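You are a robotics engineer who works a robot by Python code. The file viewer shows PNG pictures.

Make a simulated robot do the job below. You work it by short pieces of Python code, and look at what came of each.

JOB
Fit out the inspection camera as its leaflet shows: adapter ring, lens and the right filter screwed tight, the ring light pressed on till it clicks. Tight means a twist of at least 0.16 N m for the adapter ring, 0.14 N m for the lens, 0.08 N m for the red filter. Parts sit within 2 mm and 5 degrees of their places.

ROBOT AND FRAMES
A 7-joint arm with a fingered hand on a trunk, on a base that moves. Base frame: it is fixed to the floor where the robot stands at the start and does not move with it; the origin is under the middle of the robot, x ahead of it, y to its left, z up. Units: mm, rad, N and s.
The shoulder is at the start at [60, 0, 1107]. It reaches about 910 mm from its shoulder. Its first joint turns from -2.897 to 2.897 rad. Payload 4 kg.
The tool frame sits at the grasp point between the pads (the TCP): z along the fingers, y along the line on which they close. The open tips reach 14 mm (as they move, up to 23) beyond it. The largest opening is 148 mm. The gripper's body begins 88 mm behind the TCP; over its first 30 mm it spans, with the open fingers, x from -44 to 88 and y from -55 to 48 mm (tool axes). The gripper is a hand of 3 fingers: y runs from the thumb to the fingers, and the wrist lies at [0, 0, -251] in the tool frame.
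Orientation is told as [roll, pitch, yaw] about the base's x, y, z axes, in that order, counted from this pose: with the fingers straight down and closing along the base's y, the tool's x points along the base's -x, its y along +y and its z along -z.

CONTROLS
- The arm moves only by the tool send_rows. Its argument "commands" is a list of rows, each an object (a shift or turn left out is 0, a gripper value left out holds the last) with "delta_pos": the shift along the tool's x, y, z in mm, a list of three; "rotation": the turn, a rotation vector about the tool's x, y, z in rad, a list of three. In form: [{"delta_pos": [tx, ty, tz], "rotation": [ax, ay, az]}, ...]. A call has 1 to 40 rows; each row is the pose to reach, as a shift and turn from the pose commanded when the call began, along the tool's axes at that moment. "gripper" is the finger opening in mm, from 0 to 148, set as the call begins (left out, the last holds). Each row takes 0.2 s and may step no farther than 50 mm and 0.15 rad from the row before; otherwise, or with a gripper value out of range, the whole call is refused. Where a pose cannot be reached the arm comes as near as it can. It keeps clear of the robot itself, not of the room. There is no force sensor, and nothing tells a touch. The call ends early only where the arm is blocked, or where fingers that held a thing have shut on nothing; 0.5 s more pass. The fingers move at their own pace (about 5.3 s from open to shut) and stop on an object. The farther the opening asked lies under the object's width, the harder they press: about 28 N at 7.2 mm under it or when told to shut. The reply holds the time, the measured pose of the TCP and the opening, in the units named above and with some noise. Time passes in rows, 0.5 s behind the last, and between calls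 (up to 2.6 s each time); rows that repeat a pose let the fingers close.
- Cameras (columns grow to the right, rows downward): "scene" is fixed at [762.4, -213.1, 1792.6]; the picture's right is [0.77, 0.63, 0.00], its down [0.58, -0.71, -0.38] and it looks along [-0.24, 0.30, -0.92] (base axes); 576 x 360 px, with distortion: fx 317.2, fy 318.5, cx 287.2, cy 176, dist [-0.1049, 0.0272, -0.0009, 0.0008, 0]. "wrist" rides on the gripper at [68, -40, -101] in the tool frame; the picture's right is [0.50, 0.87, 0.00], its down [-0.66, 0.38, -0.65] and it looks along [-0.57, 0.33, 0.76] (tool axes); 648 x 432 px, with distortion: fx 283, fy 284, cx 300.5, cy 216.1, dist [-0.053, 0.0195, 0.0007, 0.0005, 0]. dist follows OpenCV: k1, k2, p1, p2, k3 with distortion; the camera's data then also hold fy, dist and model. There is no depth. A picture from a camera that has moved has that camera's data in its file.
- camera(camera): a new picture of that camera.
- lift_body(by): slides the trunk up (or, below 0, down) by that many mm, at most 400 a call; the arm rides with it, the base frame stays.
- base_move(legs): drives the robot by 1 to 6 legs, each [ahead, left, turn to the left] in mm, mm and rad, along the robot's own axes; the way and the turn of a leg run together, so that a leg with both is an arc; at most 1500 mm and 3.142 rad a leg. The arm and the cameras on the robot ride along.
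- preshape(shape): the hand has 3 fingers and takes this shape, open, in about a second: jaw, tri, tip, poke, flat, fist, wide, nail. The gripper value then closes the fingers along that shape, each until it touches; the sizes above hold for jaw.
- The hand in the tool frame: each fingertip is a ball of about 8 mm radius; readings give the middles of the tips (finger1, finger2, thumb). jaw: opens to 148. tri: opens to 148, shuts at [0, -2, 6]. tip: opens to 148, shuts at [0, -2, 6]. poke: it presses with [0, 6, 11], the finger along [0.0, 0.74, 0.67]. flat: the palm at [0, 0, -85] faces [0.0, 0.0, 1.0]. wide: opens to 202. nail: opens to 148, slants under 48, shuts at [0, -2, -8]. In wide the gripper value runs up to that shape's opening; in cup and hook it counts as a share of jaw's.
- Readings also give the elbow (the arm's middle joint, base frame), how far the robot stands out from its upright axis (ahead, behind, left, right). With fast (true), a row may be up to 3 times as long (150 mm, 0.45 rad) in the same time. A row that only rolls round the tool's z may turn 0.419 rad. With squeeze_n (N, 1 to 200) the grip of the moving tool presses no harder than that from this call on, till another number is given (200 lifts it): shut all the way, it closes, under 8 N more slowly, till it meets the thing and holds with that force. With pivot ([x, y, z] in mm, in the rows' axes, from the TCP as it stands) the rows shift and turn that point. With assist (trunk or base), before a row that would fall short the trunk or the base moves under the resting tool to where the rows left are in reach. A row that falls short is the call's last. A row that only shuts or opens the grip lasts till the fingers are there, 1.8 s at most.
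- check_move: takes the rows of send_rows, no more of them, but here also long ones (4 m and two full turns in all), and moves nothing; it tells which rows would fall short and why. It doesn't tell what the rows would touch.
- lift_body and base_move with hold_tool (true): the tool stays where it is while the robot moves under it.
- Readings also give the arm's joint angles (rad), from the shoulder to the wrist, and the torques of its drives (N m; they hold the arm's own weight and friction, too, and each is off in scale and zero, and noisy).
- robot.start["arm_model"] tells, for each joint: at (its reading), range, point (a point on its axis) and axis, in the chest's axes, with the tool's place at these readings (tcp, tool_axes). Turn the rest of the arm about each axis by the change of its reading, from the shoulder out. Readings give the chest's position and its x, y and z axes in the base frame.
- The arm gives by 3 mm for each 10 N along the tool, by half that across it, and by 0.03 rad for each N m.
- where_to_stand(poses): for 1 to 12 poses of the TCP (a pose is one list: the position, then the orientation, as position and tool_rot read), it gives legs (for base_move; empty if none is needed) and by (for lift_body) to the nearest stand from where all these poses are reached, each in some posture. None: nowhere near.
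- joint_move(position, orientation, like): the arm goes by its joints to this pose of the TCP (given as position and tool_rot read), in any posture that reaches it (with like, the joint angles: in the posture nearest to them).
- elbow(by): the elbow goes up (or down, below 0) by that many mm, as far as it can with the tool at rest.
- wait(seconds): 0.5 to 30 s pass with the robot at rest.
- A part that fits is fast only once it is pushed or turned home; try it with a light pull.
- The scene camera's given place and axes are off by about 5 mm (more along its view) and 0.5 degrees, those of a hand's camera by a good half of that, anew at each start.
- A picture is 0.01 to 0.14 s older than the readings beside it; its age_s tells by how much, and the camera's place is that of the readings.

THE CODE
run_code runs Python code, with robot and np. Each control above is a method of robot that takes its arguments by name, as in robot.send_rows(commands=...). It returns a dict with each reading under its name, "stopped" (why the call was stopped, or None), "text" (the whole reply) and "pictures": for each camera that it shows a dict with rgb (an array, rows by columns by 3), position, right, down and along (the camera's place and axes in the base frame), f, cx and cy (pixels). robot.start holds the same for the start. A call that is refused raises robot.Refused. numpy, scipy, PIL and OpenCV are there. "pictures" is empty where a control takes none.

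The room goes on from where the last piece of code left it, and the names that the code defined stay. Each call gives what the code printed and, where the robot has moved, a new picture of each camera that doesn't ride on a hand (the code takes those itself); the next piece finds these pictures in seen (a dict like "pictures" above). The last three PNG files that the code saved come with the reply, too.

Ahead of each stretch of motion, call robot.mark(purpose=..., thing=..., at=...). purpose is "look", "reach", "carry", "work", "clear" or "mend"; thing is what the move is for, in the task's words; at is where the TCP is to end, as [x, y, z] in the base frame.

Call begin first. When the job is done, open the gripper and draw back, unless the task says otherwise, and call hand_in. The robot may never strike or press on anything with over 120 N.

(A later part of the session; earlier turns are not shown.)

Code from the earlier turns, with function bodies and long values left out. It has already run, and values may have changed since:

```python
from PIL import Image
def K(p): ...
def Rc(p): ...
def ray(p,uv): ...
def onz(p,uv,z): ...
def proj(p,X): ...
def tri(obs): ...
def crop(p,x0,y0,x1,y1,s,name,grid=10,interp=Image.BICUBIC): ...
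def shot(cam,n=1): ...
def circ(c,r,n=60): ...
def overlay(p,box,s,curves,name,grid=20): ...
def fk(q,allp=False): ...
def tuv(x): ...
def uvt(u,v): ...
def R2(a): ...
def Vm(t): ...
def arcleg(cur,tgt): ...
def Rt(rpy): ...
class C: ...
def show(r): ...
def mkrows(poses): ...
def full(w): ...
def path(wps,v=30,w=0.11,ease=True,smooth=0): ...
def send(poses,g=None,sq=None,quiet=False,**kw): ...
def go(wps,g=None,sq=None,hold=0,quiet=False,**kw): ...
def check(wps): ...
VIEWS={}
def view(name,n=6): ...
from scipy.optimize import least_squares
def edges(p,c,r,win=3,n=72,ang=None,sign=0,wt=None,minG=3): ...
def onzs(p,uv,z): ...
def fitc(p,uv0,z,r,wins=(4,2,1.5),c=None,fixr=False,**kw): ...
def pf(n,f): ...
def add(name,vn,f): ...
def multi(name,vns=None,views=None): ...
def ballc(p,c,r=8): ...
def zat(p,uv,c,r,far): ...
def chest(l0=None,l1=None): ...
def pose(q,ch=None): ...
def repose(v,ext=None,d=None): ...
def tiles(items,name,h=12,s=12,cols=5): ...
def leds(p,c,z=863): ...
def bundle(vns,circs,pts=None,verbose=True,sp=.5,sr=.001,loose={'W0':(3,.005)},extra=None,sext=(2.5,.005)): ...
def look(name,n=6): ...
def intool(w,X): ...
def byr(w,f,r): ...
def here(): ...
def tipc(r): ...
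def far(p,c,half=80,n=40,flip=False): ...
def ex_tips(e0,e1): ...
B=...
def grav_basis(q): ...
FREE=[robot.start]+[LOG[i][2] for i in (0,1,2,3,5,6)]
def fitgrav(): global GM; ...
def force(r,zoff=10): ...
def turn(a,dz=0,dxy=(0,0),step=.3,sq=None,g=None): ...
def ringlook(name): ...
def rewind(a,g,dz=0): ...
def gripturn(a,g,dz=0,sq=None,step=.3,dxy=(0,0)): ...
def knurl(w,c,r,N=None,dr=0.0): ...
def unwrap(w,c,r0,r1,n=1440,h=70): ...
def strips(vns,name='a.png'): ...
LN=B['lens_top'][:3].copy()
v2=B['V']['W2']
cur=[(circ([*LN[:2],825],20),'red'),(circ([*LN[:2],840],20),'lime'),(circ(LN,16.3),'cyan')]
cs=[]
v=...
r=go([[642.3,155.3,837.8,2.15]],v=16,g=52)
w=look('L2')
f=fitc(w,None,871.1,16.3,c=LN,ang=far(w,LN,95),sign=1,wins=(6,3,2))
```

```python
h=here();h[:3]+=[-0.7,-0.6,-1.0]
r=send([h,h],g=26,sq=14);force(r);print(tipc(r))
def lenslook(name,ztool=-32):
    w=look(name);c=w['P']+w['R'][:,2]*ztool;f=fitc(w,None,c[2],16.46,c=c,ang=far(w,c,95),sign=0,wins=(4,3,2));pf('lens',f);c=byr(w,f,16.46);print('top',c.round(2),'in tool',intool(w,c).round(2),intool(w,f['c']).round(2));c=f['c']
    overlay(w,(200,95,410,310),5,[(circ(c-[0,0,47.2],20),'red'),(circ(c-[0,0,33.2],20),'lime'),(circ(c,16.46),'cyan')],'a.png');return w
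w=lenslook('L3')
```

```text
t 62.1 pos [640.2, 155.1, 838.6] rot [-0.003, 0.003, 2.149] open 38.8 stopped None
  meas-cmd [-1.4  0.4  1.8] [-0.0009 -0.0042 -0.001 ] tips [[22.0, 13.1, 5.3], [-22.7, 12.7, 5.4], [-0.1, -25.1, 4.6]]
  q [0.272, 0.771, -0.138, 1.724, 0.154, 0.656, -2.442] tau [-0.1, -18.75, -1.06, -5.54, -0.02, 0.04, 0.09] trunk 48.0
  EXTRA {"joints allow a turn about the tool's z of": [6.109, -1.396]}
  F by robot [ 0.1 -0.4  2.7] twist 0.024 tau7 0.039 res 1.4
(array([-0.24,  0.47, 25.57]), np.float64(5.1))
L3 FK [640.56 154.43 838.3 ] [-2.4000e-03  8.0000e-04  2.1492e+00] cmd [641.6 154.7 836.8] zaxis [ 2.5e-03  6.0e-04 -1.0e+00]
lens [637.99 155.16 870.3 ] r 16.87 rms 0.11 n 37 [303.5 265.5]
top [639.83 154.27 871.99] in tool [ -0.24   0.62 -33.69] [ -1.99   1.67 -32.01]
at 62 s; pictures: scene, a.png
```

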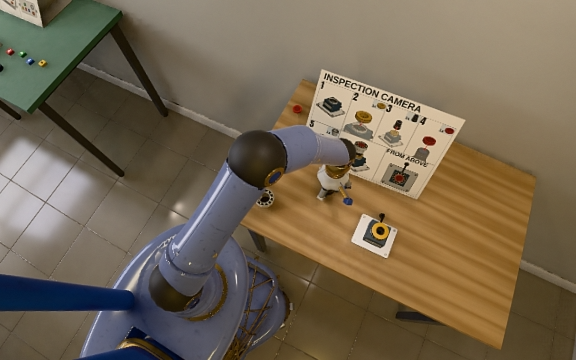

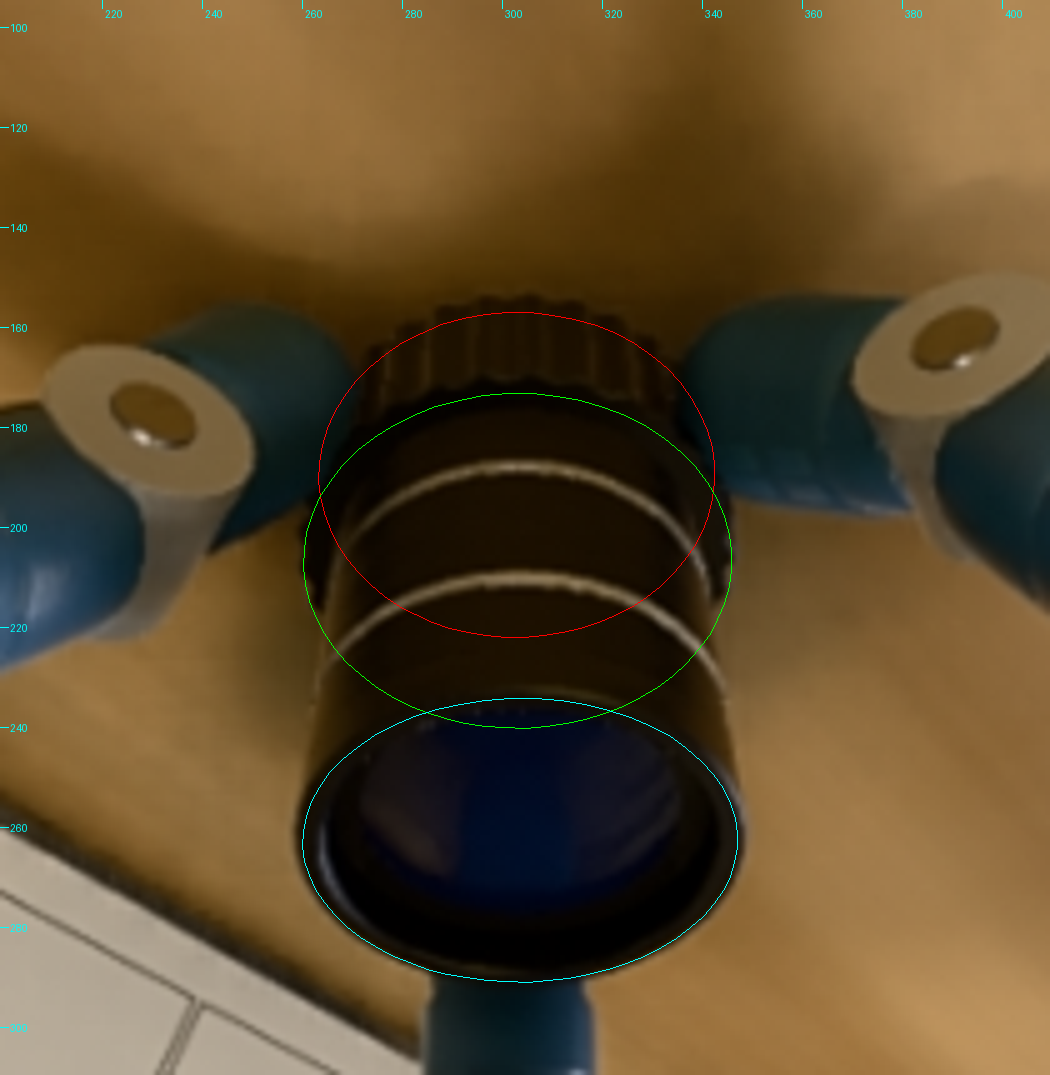

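```python
robot.mark(purpose='carry',thing='lens',at=[843.2,123.6,906])
r=go([[642,154.7,870,2.15],[680,149,925,2.15],[740,140,940,2.15],[835,125,938,2.15],[844.2,124.5,925,2.15],[844.2,124.5,911.5,2.15]],v=24,smooth=1);force(r);print(tipc(r))
w=lenslook('L4',-33.7)
MNT=np.array([843.1,123.6,890.5])
g=fitc(w,None,MNT[2],24.65,c=MNT,ang=far(w,MNT,45,flip=True),sign=1,wins=(3,2),fixr=True);pf('ring top',g)
```

```text
t 65.7 pos [844.1, 123.6, 914.0] rot [-0.001, 0.003, 2.149] open 38.2 stopped None
  meas-cmd [-0.1 -0.9  2.5] [-0.002  -0.0025 -0.001 ] tips [[21.2, 11.9, 5.0], [-21.0, 12.2, 5.1], [-0.1, -25.1, 4.6]]
  q [0.661, 0.742, -0.166, 1.487, 0.14, 0.923, -2.815] tau [-0.07, -19.78, -1.03, -6.26, -0.04, -0.13, 0.06] trunk 48.0
  EXTRA {"joints allow a turn about the tool's z of": [6.283, -0.873]}
  F by robot [ 0.1 -0.1  1.3] twist -0.005 tau7 0.009 res 0.8
(array([ 1.000e-02, -5.300e-01,  2.457e+01]), np.float64(4.9))
L4 FK [843.83 124.81 913.85] [-1.3000e-03 -0.0000e+00  2.1472e+00] cmd [844.2 124.5 911.5] zaxis [ 1.e-03  7.e-04 -1.e+00]
lens [843.42 124.47 947.55] r 16.44 rms 0.09 n 37 [303.6 264.9]
top [843.31 124.52 947.45] in tool [ -0.04   0.55 -33.6 ] [  0.06   0.48 -33.7 ]
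ring top [841.53 124.68 890.5 ] r 24.65 rms 0.23 n 40 [304.  182.3]
at 66 s; pictures: scene, a.png
```

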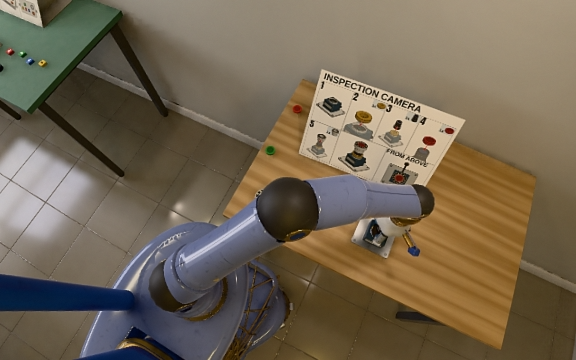

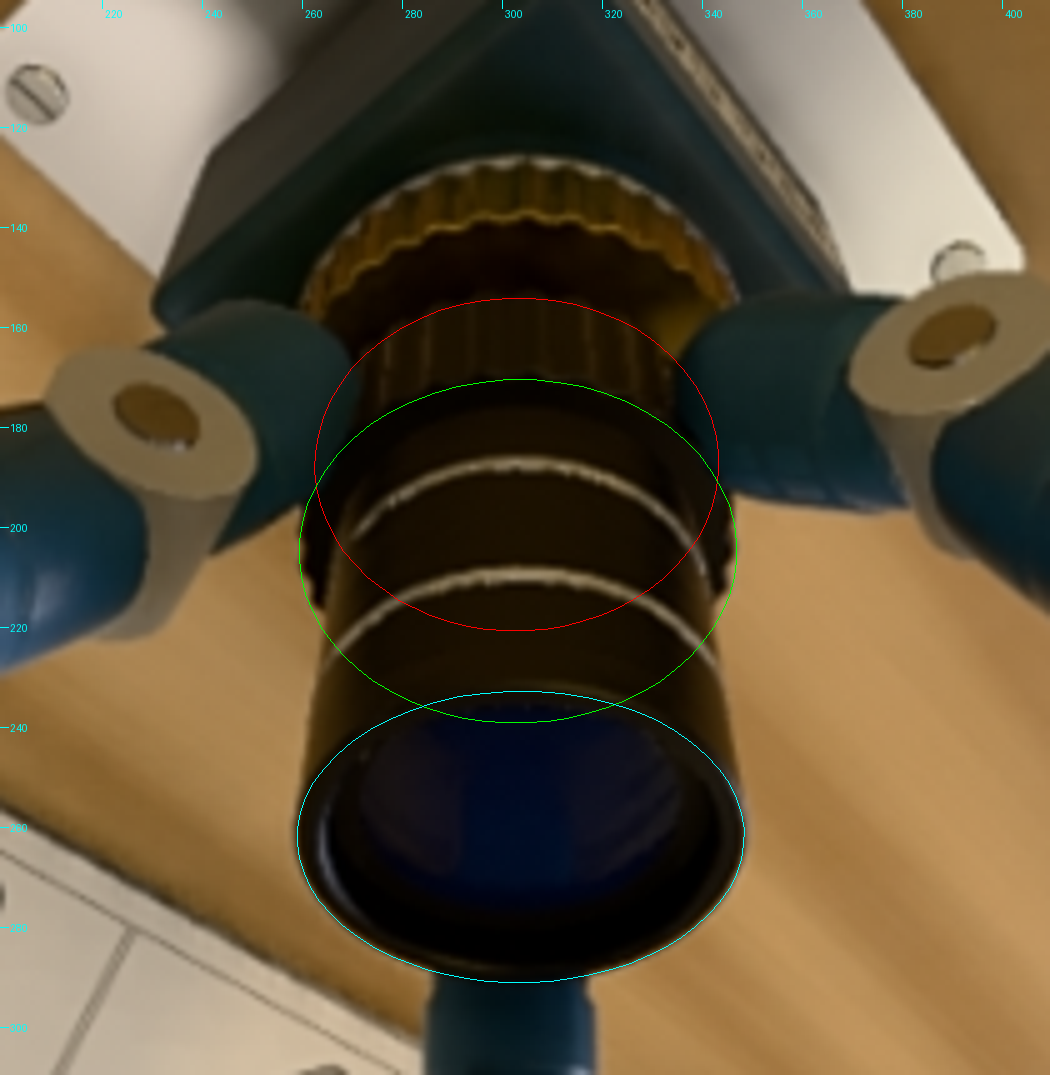

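```python
a=onz(w,(206.8,113.5),829.6);b=onz(w,(391,148.4),829.6);print(a,b,(a+b)/2,np.linalg.norm(a-b),np.hypot(884.3-803.95,174.8-72.2))
g=fitc(w,None,879.2,25.2,c=MNT,ang=far(w,MNT,45,flip=True),sign=-1,wins=(2,1.5),fixr=True);pf('collar',g)
overlay(w,(245,110,365,200),10,[(circ(MNT,24.7),'red'),(circ(MNT-[0,0,11.3],25.2),'lime')],'a.png',10)
```

```text
[883.17854968 175.68953519 829.6       ] [802.72296681  73.2305558  829.6       ] [842.95075825 124.46004549 829.6       ] 130.27257298560963 130.318388955665
collar [842.56 124.28 879.2 ] r 25.20 rms 0.10 n 40 [303.6 169.2]
at 66 s; pictures: a.png
```

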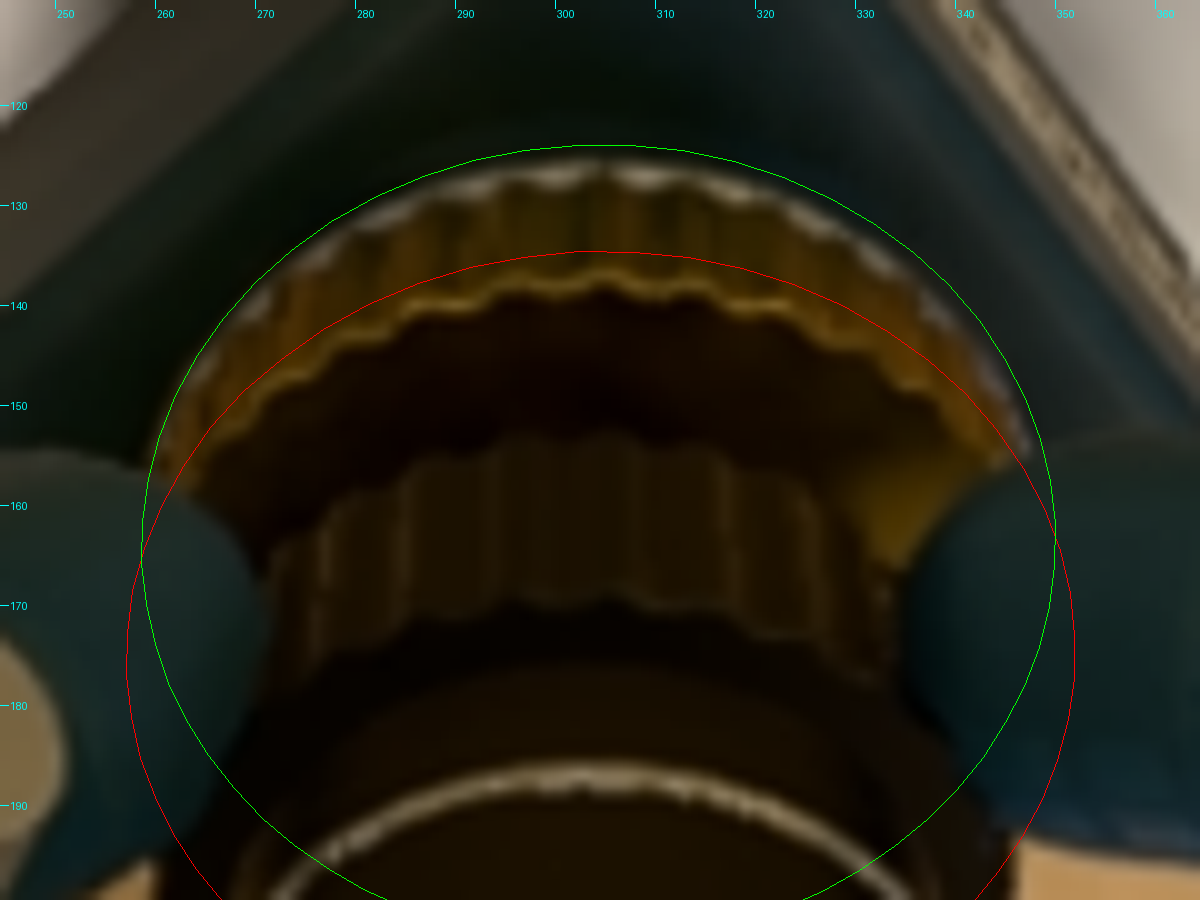

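```python
r=go([[843.6,124.2,909,2.15],[843.6,124.2,903,2.15]],v=2.5,ease=False);force(r);print(tipc(r))
w=lenslook('L5',-33.7)
```

```text
t 66.7 pos [842.6, 123.8, 906.4] rot [-0.004, 0.001, 2.149] open 39.0 stopped None
  meas-cmd [-1.  -0.4  3.4] [ 0.0014 -0.0039 -0.001 ] tips [[21.2, 11.9, 5.0], [-21.9, 11.1, 5.0], [-0.1, -25.1, 4.6]]
  q [0.661, 0.75, -0.164, 1.494, 0.14, 0.906, -2.815] tau [0.61, -14.13, -0.59, -4.23, -0.06, -0.19, 0.08] trunk 48.0
  EXTRA {"joints allow a turn about the tool's z of": [6.283, -0.873]}
  F by robot [ 0.5  0.3 -8.1] twist 0.015 tau7 0.029 res 1.6
(array([-0.13, -0.45, 24.65]), np.float64(4.87))
L5 FK [843.44 124.74 907.6 ] [-3.4000e-03  2.0000e-04  2.1479e+00] cmd [843.6 124.2 903. ] zaxis [ 0.003   0.0017 -1.    ]
lens [841.82 125.05 941.3 ] r 16.64 rms 0.09 n 38 [303.3 267.2]
top [842.62 124.66 942.03] in tool [ -0.37   0.61 -34.43] [ -1.13   1.07 -33.7 ]
at 67 s; pictures: scene, a.png
```

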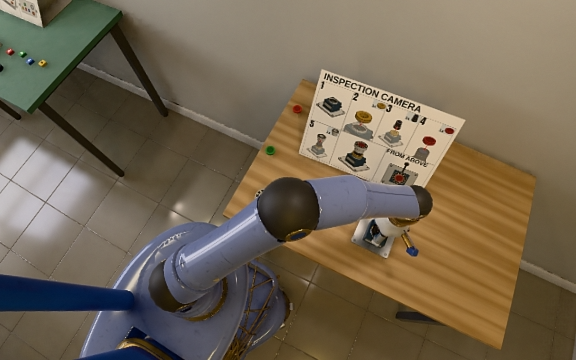

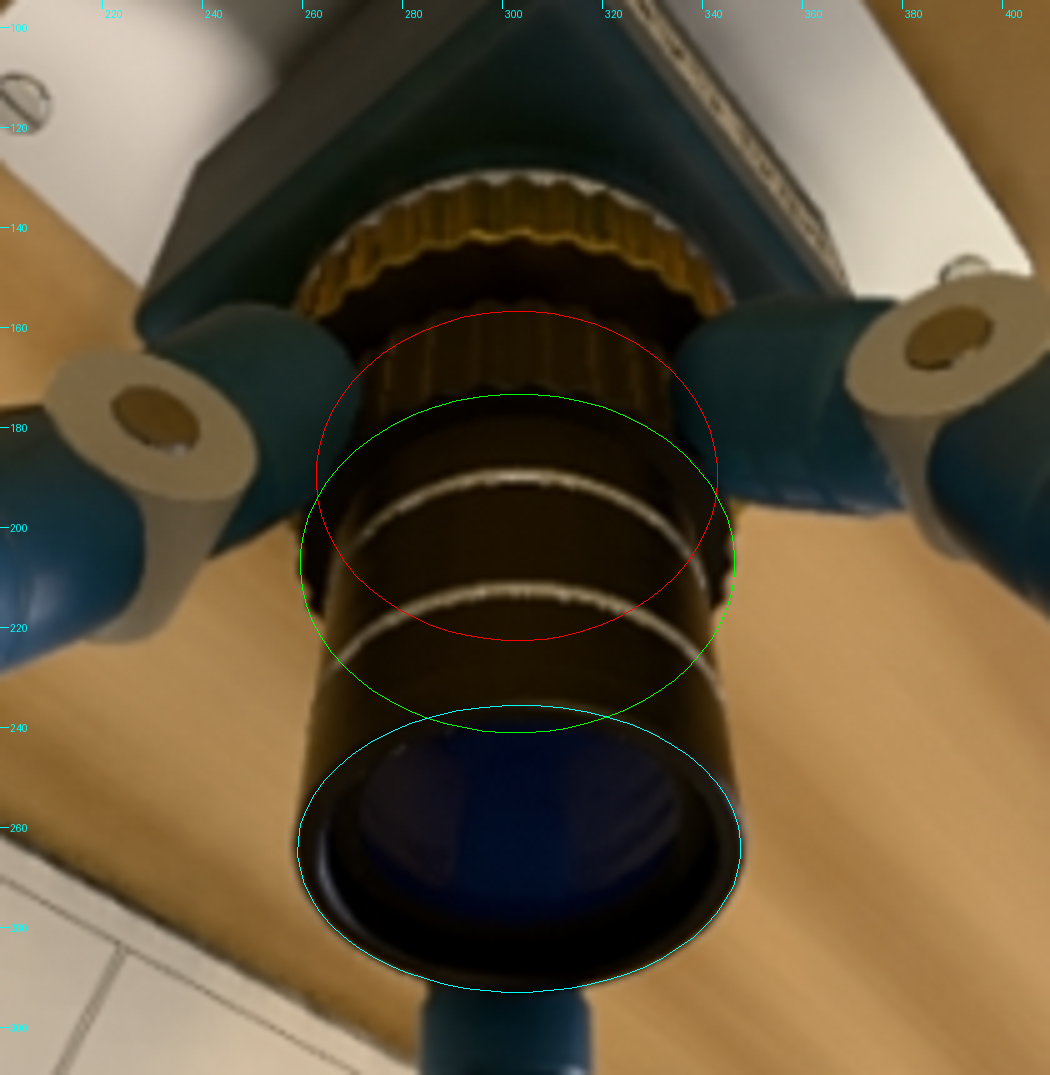

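```python
robot.mark(purpose='work',thing='lens',at=[843.2,123.6,904])
r=turn(3.0);w=lenslook('L6',-34.4)
if force(r)[3]<0.1:
    r=turn(3.15,step=.35);w=lenslook('L7',-34.4)
```

```text
t 69.1 pos [842.6, 123.4, 906.3] rot [0.003, 0.001, -0.848] open 39.2 stopped None
  meas-cmd [-1.  -0.8  3.3] [ 0.0027 -0.0016  0.002 ] tips [[21.2, 11.9, 5.0], [-21.8, 12.1, 4.7], [-0.1, -25.1, 4.6]]
  q [0.248, 0.922, -0.841, 1.496, 0.745, 1.065, -0.213] tau [0.15, -15.88, -4.99, -4.38, -0.1, -0.05, 0.08] trunk 48.0
  EXTRA {"joints allow a turn about the tool's z of": [3.491, -3.84]}
  F by robot [ 0.4 -0.6 -2.5] twist 0.020 tau7 0.029 res 2.2
  tips (array([-0.36, -0.32, 24.78]), np.float64(4.77))
L6 FK [843.01 123.49 906.72] [-3.000e-04 -1.200e-03 -8.489e-01] cmd [843.6 124.2 903. ] zaxis [ 6.0e-04 -1.2e-03 -1.0e+00]
lens [843.47 123.81 941.12] r 16.48 rms 0.07 n 39 [303.5 266.7]
top [843.39 123.83 941.19] in tool [ -0.04   0.5  -34.47] [ -0.11   0.55 -34.4 ]
  F by robot [ 0.4 -0.6 -2.5] twist 0.020 tau7 0.029 res 2.2
t 71.4 pos [842.4, 123.7, 905.9] rot [-0.002, 0.001, 2.279] open 39.2 stopped None
  meas-cmd [-1.2 -0.5  2.9] [ 0.0005 -0.0022 -0.0042] tips [[21.2, 11.9, 5.0], [-21.8, 12.1, 4.7], [-0.1, -25.1, 4.6]]
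  q [0.072, 1.203, -1.29, 1.496, 1.171, 1.335, 2.738] tau [-0.18, -16.24, -6.6, -2.53, -0.06, 0.08, 0.11] trunk 48.0
  EXTRA {"joints allow a turn about the tool's z of": [0.349, -6.283]}
  F by robot [-0.6 -0.3 -2.9] twist 0.037 tau7 0.059 res 1.5
  tips (array([-0.36, -0.32, 24.78]), np.float64(4.77))
L7 FK [843.95 123.54 906.68] [-2.2000e-03  2.1000e-03  2.2781e+00] cmd [843.6 124.2 903. ] zaxis [ 3.e-03 -2.e-04 -1.e+00]
lens [843.4  123.4  941.08] r 16.42 rms 0.07 n 40 [303.2 266.7]
top [843.22 123.46 940.93] in tool [ -0.35   0.53 -34.25] [ -0.19   0.44 -34.4 ]
at 71 s; pictures: scene, a.png
```

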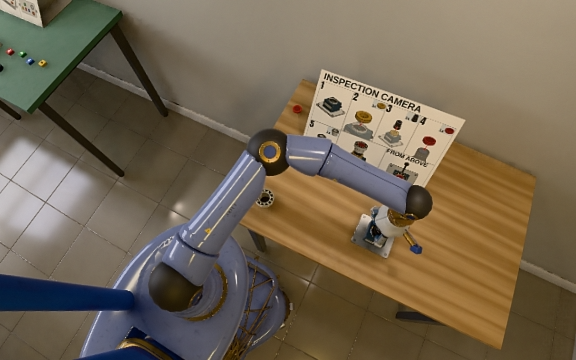

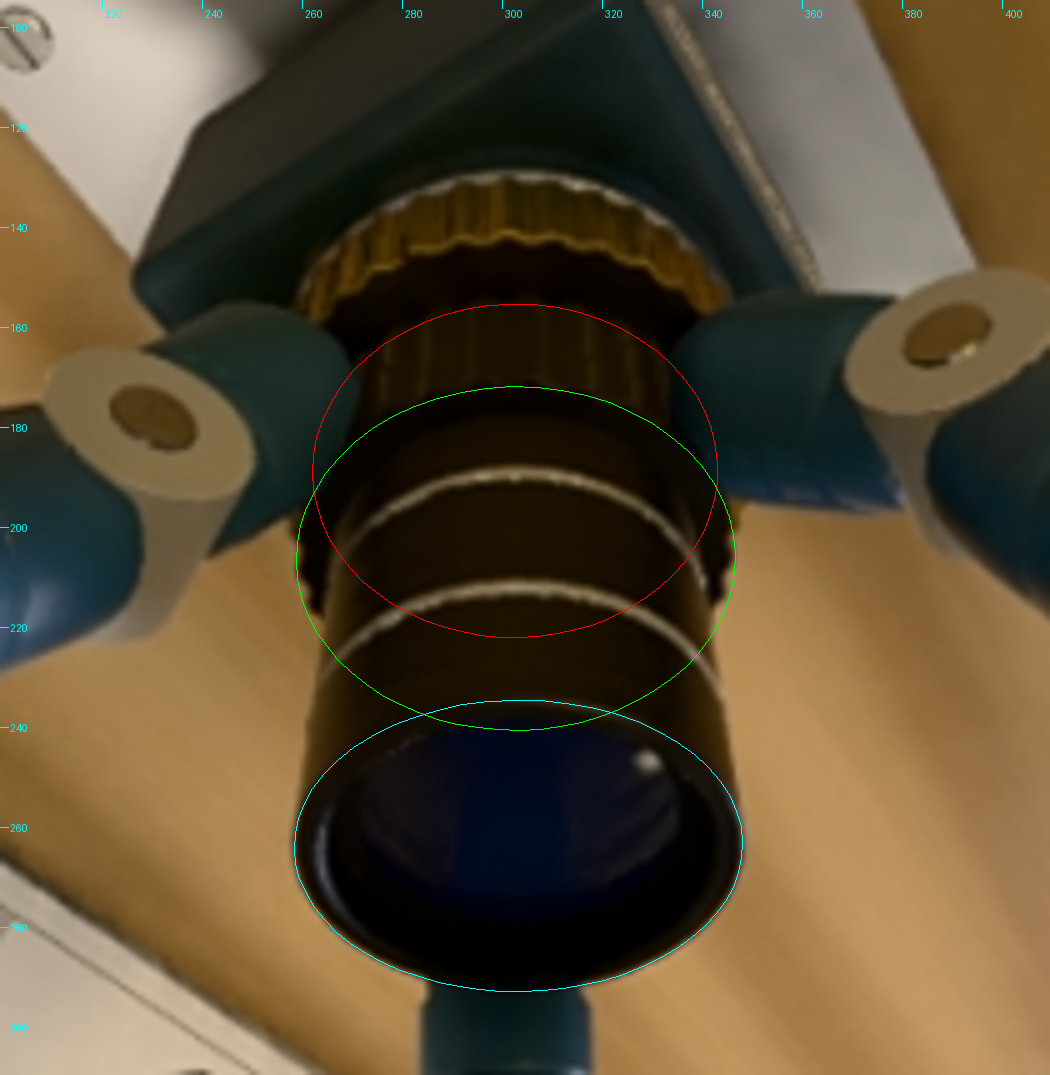

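```python
def rewind(a,g,dz=0):
    h=here();rows=[h.copy()]
    if dz: h[2]+=dz;h[5]+=.14;a-=.14;rows.append(h.copy())
    n=int(np.ceil(a/.41))
    for i in range(n):
        k=h.copy();k[5]+=a*(i+1)/n;rows.append(k)
    r=send(rows,g=g);force(r);return r
r=rewind(6.15,49,dz=1.3);w=lenslook('L8',-34.4)
r=gripturn(3.05,26,dz=-0.6,sq=14,step=.35);w=lenslook('L9',-34.4)
if force(r)[3]<0.1:
    r=turn(3.1,step=.35);w=lenslook('L10',-34.4)
```

```text
t 76.1 pos [842.0, 123.4, 907.6] rot [0.0, 0.001, 2.157] open 48.3 stopped None
  meas-cmd [-1.6 -0.8  3.3] [-0.0008 -0.0006  0.007 ] tips [[28.0, 16.0, 6.3], [-28.7, 15.3, 6.6], [0.8, -32.1, 5.6]]
  q [0.641, 0.754, -0.194, 1.494, 0.166, 0.911, -2.838] tau [-0.12, -18.79, -1.56, -5.87, 0.04, -0.01, 0.1] trunk 48.0
  EXTRA {"joints allow a turn about the tool's z of": [6.283, -0.873]}
  F by robot [ 0.1 -0.5  0.3] twist 0.055 tau7 0.049 res 1.2
L8 FK [842.81 123.99 906.78] [5.0000e-04 1.9000e-03 2.1531e+00] cmd [843.6 124.2 904.3] zaxis [ 6.0e-04 -1.9e-03 -1.0e+00]
lens [842.63 123.96 941.18] r 16.37 rms 0.06 n 34 [302.8 266.3]
top [842.22 124.16 940.8 ] in tool [ -0.41   0.42 -34.02] [-1.00e-02  1.80e-01 -3.44e+01]
t 79.7 pos [843.0, 124.8, 906.8] rot [0.006, -0.002, -0.894] open 38.0 stopped None
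  meas-cmd [-0.6  0.6  3.1] [ 0.0022 -0.0059  0.006 ] tips [[20.7, 11.9, 5.0], [-21.3, 11.9, 4.8], [0.2, -26.4, 5.2]]
  q [0.237, 0.93, -0.857, 1.499, 0.763, 1.065, -0.178] tau [0.47, -15.86, -4.41, -2.54, -0.43, 0.48, 0.12] trunk 48.0
  EXTRA {"joints allow a turn about the tool's z of": [3.316, -4.014]}
  F by robot [-1.  -3.  -3.9] twist 0.064 tau7 0.069 res 0.3
  tips (array([-0.3 , -1.5 , 24.91]), np.float64(5.0))
L9 FK [842.71 124.51 905.81] [ 4.50e-03 -8.00e-04 -8.93e-01] cmd [843.6 124.2 903.7] zaxis [ 0.004   0.0022 -1.    ]
lens [843.71 123.81 940.2 ] r 16.63 rms 0.08 n 36 [301.9 268.3]
top [842.93 124.11 940.88] in tool [ -0.48   0.08 -35.07] [ -1.2   0.5 -34.4]
  F by robot [-1.  -3.  -3.9] twist 0.064 tau7 0.069 res 0.3
t 81.9 pos [842.9, 124.6, 905.6] rot [0.004, -0.003, 2.285] open 38.6 stopped None
  meas-cmd [-0.7  0.4  1.9] [-0.0003  0.005   0.0018] tips [[20.8, 11.7, 5.1], [-22.2, 12.0, 5.0], [0.2, -26.4, 5.2]]
  q [0.075, 1.201, -1.286, 1.496, 1.169, 1.34, 2.731] tau [0.15, -17.64, -7.34, -3.47, 0.19, -0.12, 0.15] trunk 48.0
  EXTRA {"joints allow a turn about the tool's z of": [0.349, -6.283]}
  F by robot [-0.   0.9 -0.4] twist 0.073 tau7 0.099 res 1.8
  tips (array([-0.79, -1.24, 25.17]), np.float64(5.1))
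L10 FK [842.79 122.61 906.21] [ 5.200e-03 -1.900e-03  2.284e+00] cmd [843.6 124.2 903.7] zaxis [-0.0052 -0.002  -1.    ]
lens [842.14 123.75 940.61] r 16.49 rms 0.07 n 39 [300.4 268. ]
top [842.31 123.7  940.75] in tool [ -1.2   -0.17 -34.54] [ -1.35  -0.08 -34.4 ]
at 82 s; pictures: scene, a.png
```

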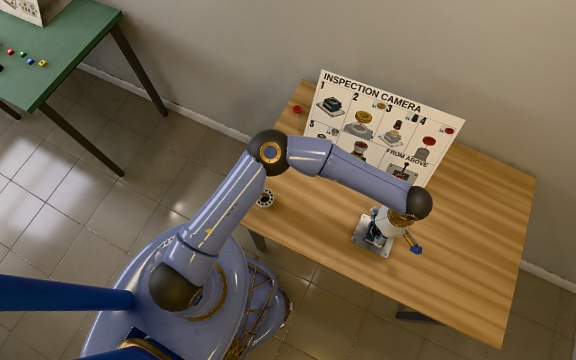

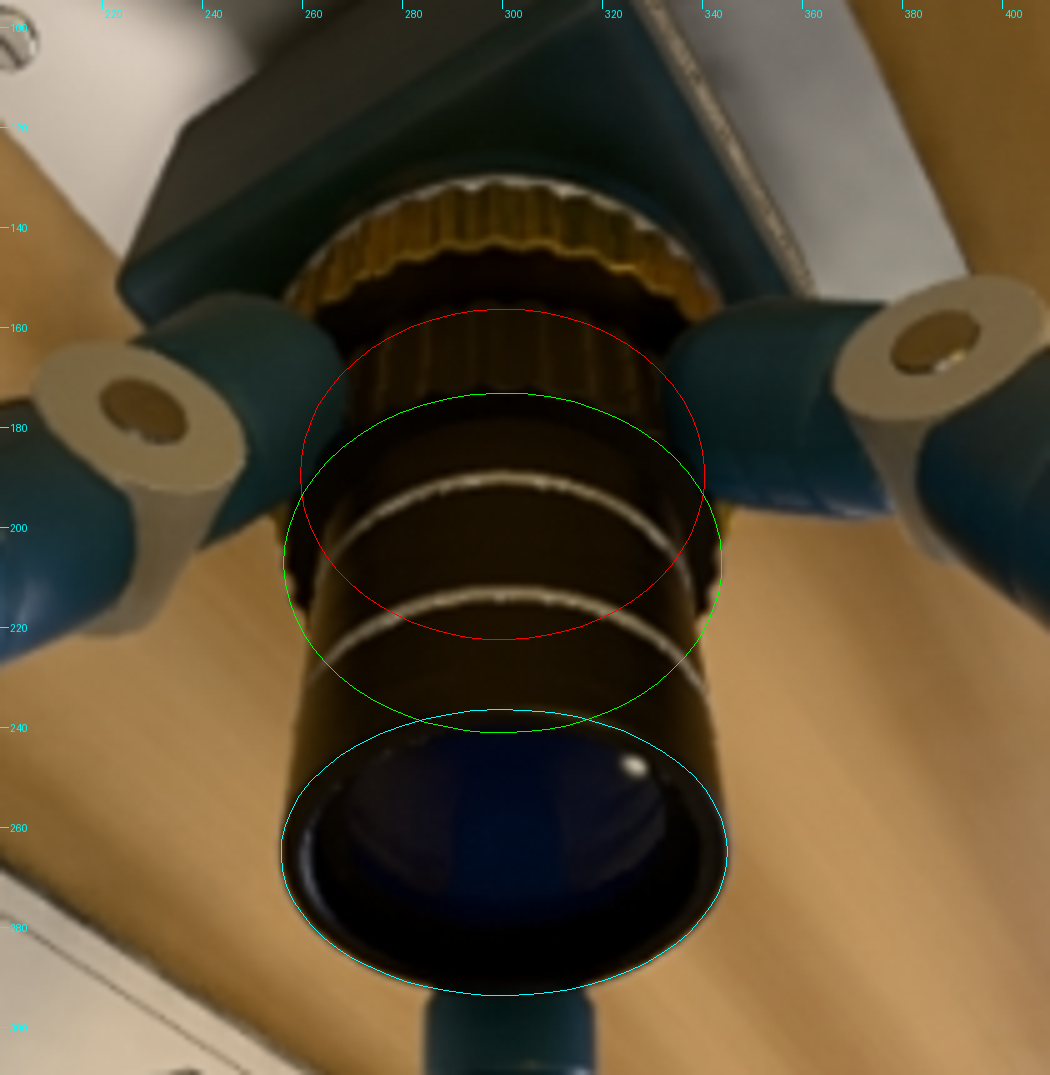

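```python
def relh(vn,zt=-34.4):
    v=repose(VIEWS[vn]);c=v['P']+v['R'][:,2]*zt;f=fitc(v,None,c[2],16.46,c=c,ang=far(v,c,98,n=120),sign=0,wins=(4,3,2));c=byr(v,f,16.46)
    g=fitc(v,None,879.2,25.2,c=c,ang=far(v,MNT,45,flip=True,n=80),sign=-1,wins=(2.5,1.5),fixr=True)
    s=least_squares(lambda z:np.linalg.norm(onzs(v,g['E'],z[0])[:,:2]-c[:2],axis=1)-25.2,[879.]);print(vn,'top over collar %.2f'%(c[2]-s.x[0]),c.round(2),g['c'].round(2))
for vn in['L4','L5','L6','L7','L8','L9','L10']:relh(vn)
```

```text
L4 top over collar 66.55 [843.44 124.46 947.52] [842.57 124.28 879.2 ]
L5 top over collar 65.21 [842.62 124.66 942.03] [843.56 124.36 879.2 ]
L6 top over collar 64.29 [843.31 123.87 941.25] [842.34 123.89 879.2 ]
L7 top over collar 64.69 [843.26 123.46 940.95] [844.42 123.15 879.2 ]
L8 top over collar 64.93 [842.24 124.15 940.83] [843.51 123.66 879.2 ]
L9 top over collar 63.67 [842.95 124.09 940.87] [842.13 124.29 879.2 ]
L10 top over collar 63.80 [842.36 123.67 940.78] [843.26 123.41 879.2 ]
at 82 s; pictures: none, as the robot has not moved
```

```python
r=rewind(6.15,49)
r=gripturn(2.1,26,dz=-0.5,sq=14,step=.35)
for i in range(2):
    if force(r)[3]>0.13: break
    r=turn(2.05,step=.35)
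w=lenslook('L11',-34.4);relh('L11')
```

```text
t 86.6 pos [843.6, 123.4, 904.4] rot [0.0, 0.003, 2.156] open 50.2 stopped None
  meas-cmd [ 0.  -0.8  0.7] [-0.0025 -0.0016  0.006 ] tips [[27.9, 15.4, 5.8], [-28.4, 16.2, 4.8], [0.0, -32.3, 6.6]]
  q [0.648, 0.756, -0.182, 1.496, 0.154, 0.908, -2.833] tau [-0.09, -18.99, -1.55, -5.71, 0.07, -0.12, 0.08] trunk 48.0
  EXTRA {"joints allow a turn about the tool's z of": [6.283, -0.873]}
  F by robot [ 0.3 -0.2 -0.2] twist 0.046 tau7 0.029 res 1.4
t 89.1 pos [839.0, 124.1, 903.8] rot [0.0, 0.007, 0.045] open 36.7 stopped None
  meas-cmd [-4.6 -0.1  0.6] [-0.0003  0.007  -0.005 ] tips [[20.9, 0.9, 2.9], [-12.9, 23.5, 2.3], [0.8, -24.9, 4.7]]
  q [0.365, 0.84, -0.627, 1.501, 0.557, 0.988, -0.991] tau [3.8, -18.28, -7.01, -5.86, -0.81, -1.12, 0.13] trunk 48.0
  EXTRA {"joints allow a turn about the tool's z of": [4.363, -2.967]}
  F by robot [ 6.2 -1.5  0.7] twist 0.107 tau7 0.079 res 1.3
  tips (array([-4.29, -0.2 , 25.22]), np.float64(3.3))
  F by robot [ 6.2 -1.5  0.7] twist 0.107 tau7 0.079 res 1.3
t 90.6 pos [843.3, 126.1, 904.2] rot [-0.004, 0.004, -1.999] open 35.4 stopped None
  meas-cmd [-0.3  1.9  1. ] [0.0053 0.002  0.001 ] tips [[22.8, -1.8, 3.9], [-9.4, 25.3, 2.2], [-0.4, -23.3, 5.7]]
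  q [0.162, 1.028, -1.026, 1.491, 0.932, 1.159, 0.838] tau [1.29, -18.27, -6.99, -2.25, -1.14, 0.95, 0.12] trunk 48.0
  EXTRA {"joints allow a turn about the tool's z of": [2.269, -5.061]}
  F by robot [-1.7 -6.1  2.9] twist 0.058 tau7 0.069 res 0.6
  tips (array([-1.88,  1.56, 24.9 ]), np.float64(3.93))
  F by robot [-1.7 -6.1  2.9] twist 0.058 tau7 0.069 res 0.6
t 92.2 pos [845.0, 122.0, 905.2] rot [-0.004, -0.003, 2.229] open 34.9 stopped None
  meas-cmd [ 1.4 -2.2  2. ] [ 0.0048 -0.0013 -0.0042] tips [[22.8, -1.8, 3.9], [-10.6, 25.1, 2.0], [-0.4, -23.3, 5.7]]
  q [0.073, 1.204, -1.288, 1.503, 1.18, 1.332, 2.779] tau [-3.68, -19.5, -5.92, -4.35, 1.35, 0.89, 0.14] trunk 48.0
  EXTRA {"joints allow a turn about the tool's z of": [0.175, -6.283]}
  F by robot [-5.3  3.8  1.3] twist 0.079 tau7 0.089 res 0.9
  tips (array([-1.96,  1.65, 25.  ]), np.float64(3.87))
L11 FK [843.87 123.02 904.7 ] [-0.003  -0.0048  2.2284] cmd [843.6 124.2 903.2] zaxis [-6.0e-04  5.6e-03 -1.0e+00]
lens [838.76 124.82 939.1 ] r 15.41 rms 0.21 n 29 [302.6 275.4]
top [833.22 127.04 934.54] in tool [ -9.83   5.88 -29.81] [ -4.71   2.85 -34.39]
L11 top over collar 63.66 [840.99 124.76 939.8 ] [842.29 124.35 879.2 ]
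at 92 s; pictures: scene, a.png
```

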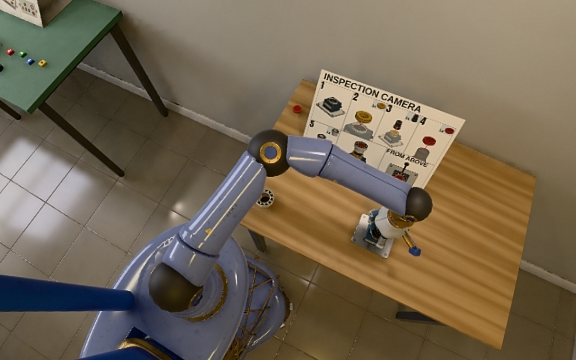

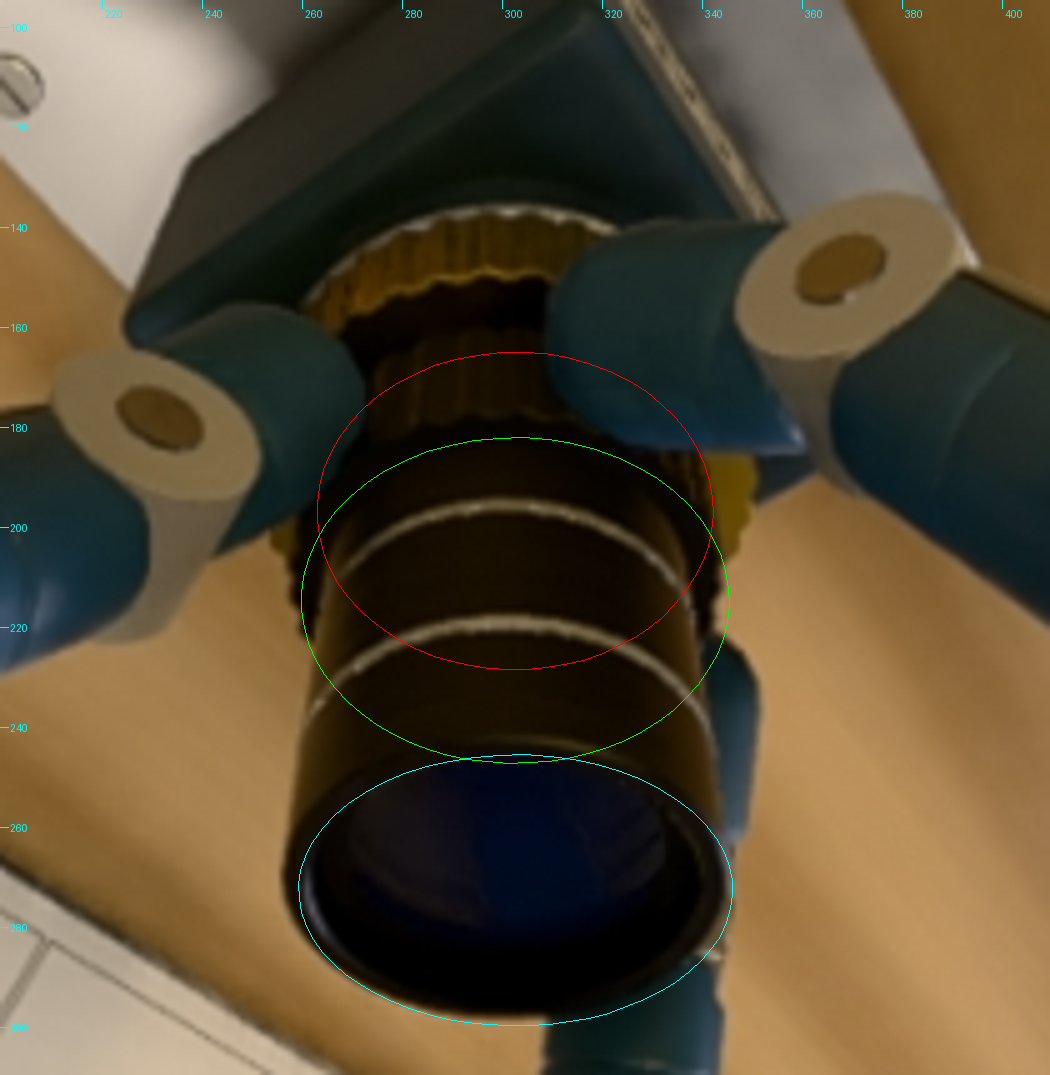

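```python
ims=[]
for vn in['L5','L8','L10','L11']:
    v=VIEWS[vn];ims.append(crop(255*(np.clip(v['rgb'],0,255)/110)**.7,255,125,345,185,8,None))
im=Image.new('RGB',(1440,960))
for i,t in enumerate(ims):im.paste(t,((i%2)*720,(i//2)*480))
im.save('a.png')
S=shot('scene',8);crop(S,345,200,425,265,14,'b.png')
```

```text
at 92 s; pictures: a.png, b.png
```

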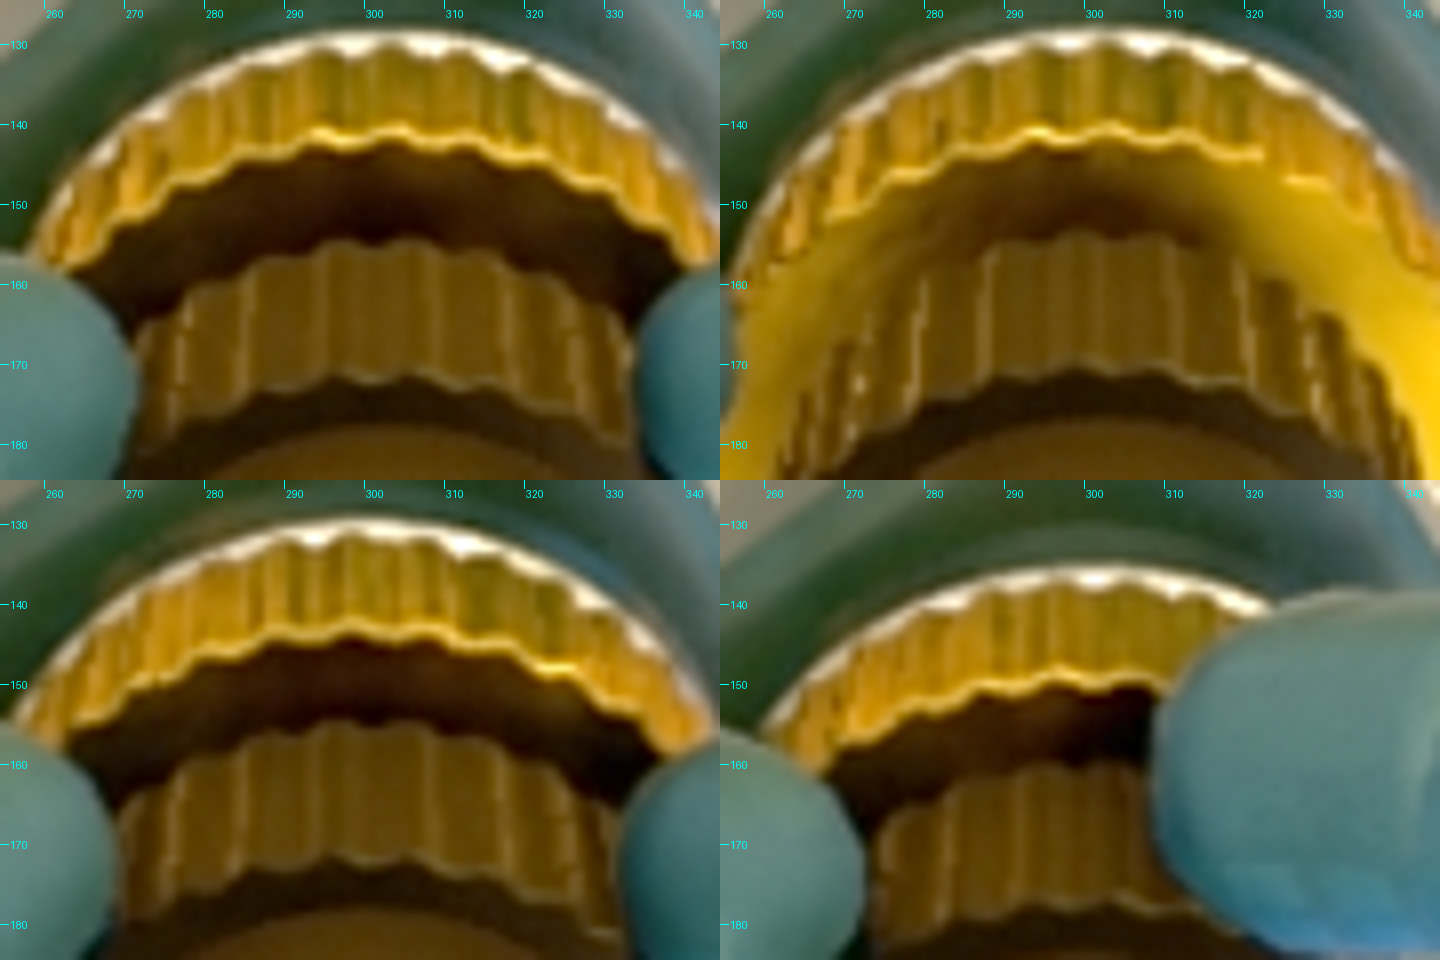

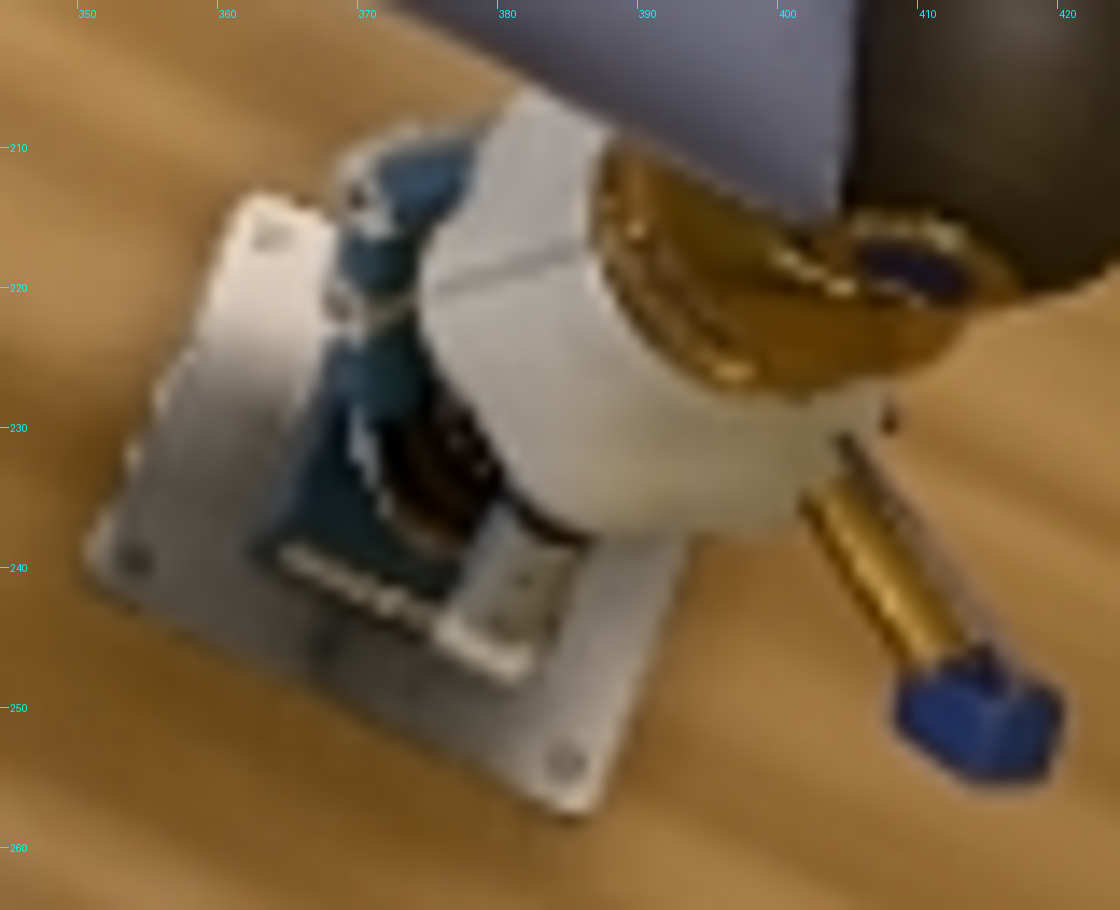

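```python
r=rewind(6.2,49,dz=2.7);w=look('L12')
r=gripturn(1.55,26,dz=-0.3,sq=13,step=.3)
def dev(r):
    t=np.array(r['fingertips']);return np.round([t[0,:2]@[.5,-.866],t[1,:2]@[.5,.866]],1)
names=['L12']
for i in range(4):
    names.append('L%d'%(13+i));w=look(names[-1]);print(dev(r))
    if force(r)[3]>0.12 or dev(r).mean()>3 or i==3: break
    r=turn(1.55,step=.32)
def gaps(vns,name='a.png',box=(255,120,345,185),gain=110):
    im=Image.new('RGB',(1620,390*((len(vns)+2)//3)))
    for i,vn in enumerate(vns):im.paste(crop(255*(np.clip(VIEWS[vn]['rgb'],0,255)/gain)**.7,*box,6,None),((i%3)*540,(i//3)*390))
    im.save(name)
gaps(names)
```

```text
t 96.9 pos [842.4, 123.3, 907.8] rot [0.0, 0.001, 2.16] open 48.8 stopped None
  meas-cmd [-1.2 -0.9  1.9] [-0.0008 -0.0006  0.01  ] tips [[28.7, 16.3, 5.6], [-27.9, 16.8, 5.6], [-1.2, -32.9, 5.9]]
  q [0.66, 0.747, -0.168, 1.497, 0.141, 0.909, -2.827] tau [-0.24, -18.87, -1.23, -5.69, 0.08, -0.09, 0.11] trunk 48.0
  EXTRA {"joints allow a turn about the tool's z of": [6.283, -0.873]}
  F by robot [-0.  -0.2 -0.3] twist 0.062 tau7 0.059 res 1.1
L12 FK [843.73 122.96 908.47] [-1.6000e-03  2.4000e-03  2.1571e+00] cmd [843.6 124.2 905.9] zaxis [ 0.0026 -0.0012 -1.    ]
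t 99.2 pos [842.3, 123.9, 906.3] rot [0.002, 0.001, 0.598] open 37.8 stopped None
  meas-cmd [-1.3 -0.3  0.7] [ 0.0011  0.002  -0.002 ] tips [[20.9, 11.5, 4.7], [-21.6, 12.7, 4.6], [-0.5, -25.4, 4.8]]
  q [0.422, 0.812, -0.534, 1.499, 0.469, 0.96, -1.487] tau [0.49, -17.88, -3.4, -5.81, -0.19, -0.11, 0.05] trunk 48.0
  EXTRA {"joints allow a turn about the tool's z of": [4.887, -2.443]}
  F by robot [ 0.6 -0.4 -0.1] twist -0.021 tau7 -0.001 res 1.5
  tips (array([-0.71, -0.62, 24.78]), np.float64(4.7))
L13 FK [842.1  123.69 905.97] [8.000e-04 2.000e-04 5.966e-01] cmd [843.6 124.2 905.6] zaxis [-7.e-04  6.e-04 -1.e+00]
[0.5 0.2]
  F by robot [ 0.6 -0.4 -0.1] twist -0.021 tau7 -0.001 res 1.5
t 100.7 pos [843.1, 124.6, 906.4] rot [0.001, 0.003, -0.952] open 37.8 stopped None
  meas-cmd [-0.5  0.4  0.8] [ 0.003   0.0009 -0.002 ] tips [[20.9, 11.5, 4.7], [-21.6, 12.7, 4.6], [-0.5, -25.4, 4.8]]
  q [0.236, 0.935, -0.867, 1.494, 0.775, 1.077, -0.126] tau [0.67, -17.44, -5.62, -4.26, -0.34, -0.18, 0.04] trunk 48.0
  EXTRA {"joints allow a turn about the tool's z of": [3.316, -4.014]}
  F by robot [ 1.  -1.2 -0.9] twist -0.021 tau7 -0.011 res 0.6
  tips (array([-0.71, -0.62, 24.78]), np.float64(4.7))
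L14 FK [842.92 124.85 906.81] [ 0.001   0.0038 -0.9526] cmd [843.6 124.2 905.6] zaxis [-0.0014  0.0036 -1.    ]
[0.5 0.2]
  F by robot [ 1.  -1.2 -0.9] twist -0.021 tau7 -0.011 res 0.6
t 102.2 pos [843.5, 124.1, 906.4] rot [0.0, 0.003, -2.503] open 37.8 stopped None
  meas-cmd [-0.1 -0.1  0.8] [ 0.0018 -0.0024 -0.003 ] tips [[22.1, 12.6, 4.6], [-21.6, 12.7, 4.6], [-0.5, -25.4, 4.8]]
  q [0.127, 1.068, -1.107, 1.501, 0.998, 1.201, 1.306] tau [-1.48, -18.18, -6.25, -3.96, 0.17, 0.64, 0.09] trunk 48.0
  EXTRA {"joints allow a turn about the tool's z of": [1.745, -5.585]}
  F by robot [-2.9 -0.5  1.9] twist 0.025 tau7 0.039 res 1.5
  tips (array([ 0.22, -0.11, 25.3 ]), np.float64(4.67))
L15 FK [843.43 123.56 906.89] [-8.0000e-04  4.7000e-03 -2.5037e+00] cmd [843.6 124.2 905.6] zaxis [ 0.0033  0.0035 -1.    ]
[0.1 0.2]
  F by robot [-2.9 -0.5  1.9] twist 0.025 tau7 0.039 res 1.5
t 104.0 pos [843.9, 123.0, 906.9] rot [-0.003, 0.0, 2.237] open 37.8 stopped None
  meas-cmd [ 0.3 -1.2  1.3] [ 0.0018 -0.0024  0.0038] tips [[20.6, 12.0, 4.5], [-23.0, 12.1, 4.4], [-0.5, -25.4, 4.8]]
  q [0.066, 1.208, -1.297, 1.503, 1.18, 1.339, 2.775] tau [0.1, -18.9, -8.38, -3.3, 0.21, -0.24, 0.12] trunk 48.0
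  EXTRA {"joints allow a turn about the tool's z of": [0.175, -6.283]}
  F by robot [0.3 0.8 2.1] twist 0.065 tau7 0.069 res 0.4
  tips (array([-1.23, -0.34, 25.07]), np.float64(4.57))
L16 FK [842.23 122.97 906.05] [-1.6000e-03  4.0000e-04  2.2362e+00] cmd [843.6 124.2 905.6] zaxis [ 1.6e-03  7.0e-04 -1.0e+00]
[-0.1 -1. ]
  F by robot [0.3 0.8 2.1] twist 0.065 tau7 0.069 res 0.4
at 104 s; pictures: scene, a.png
```

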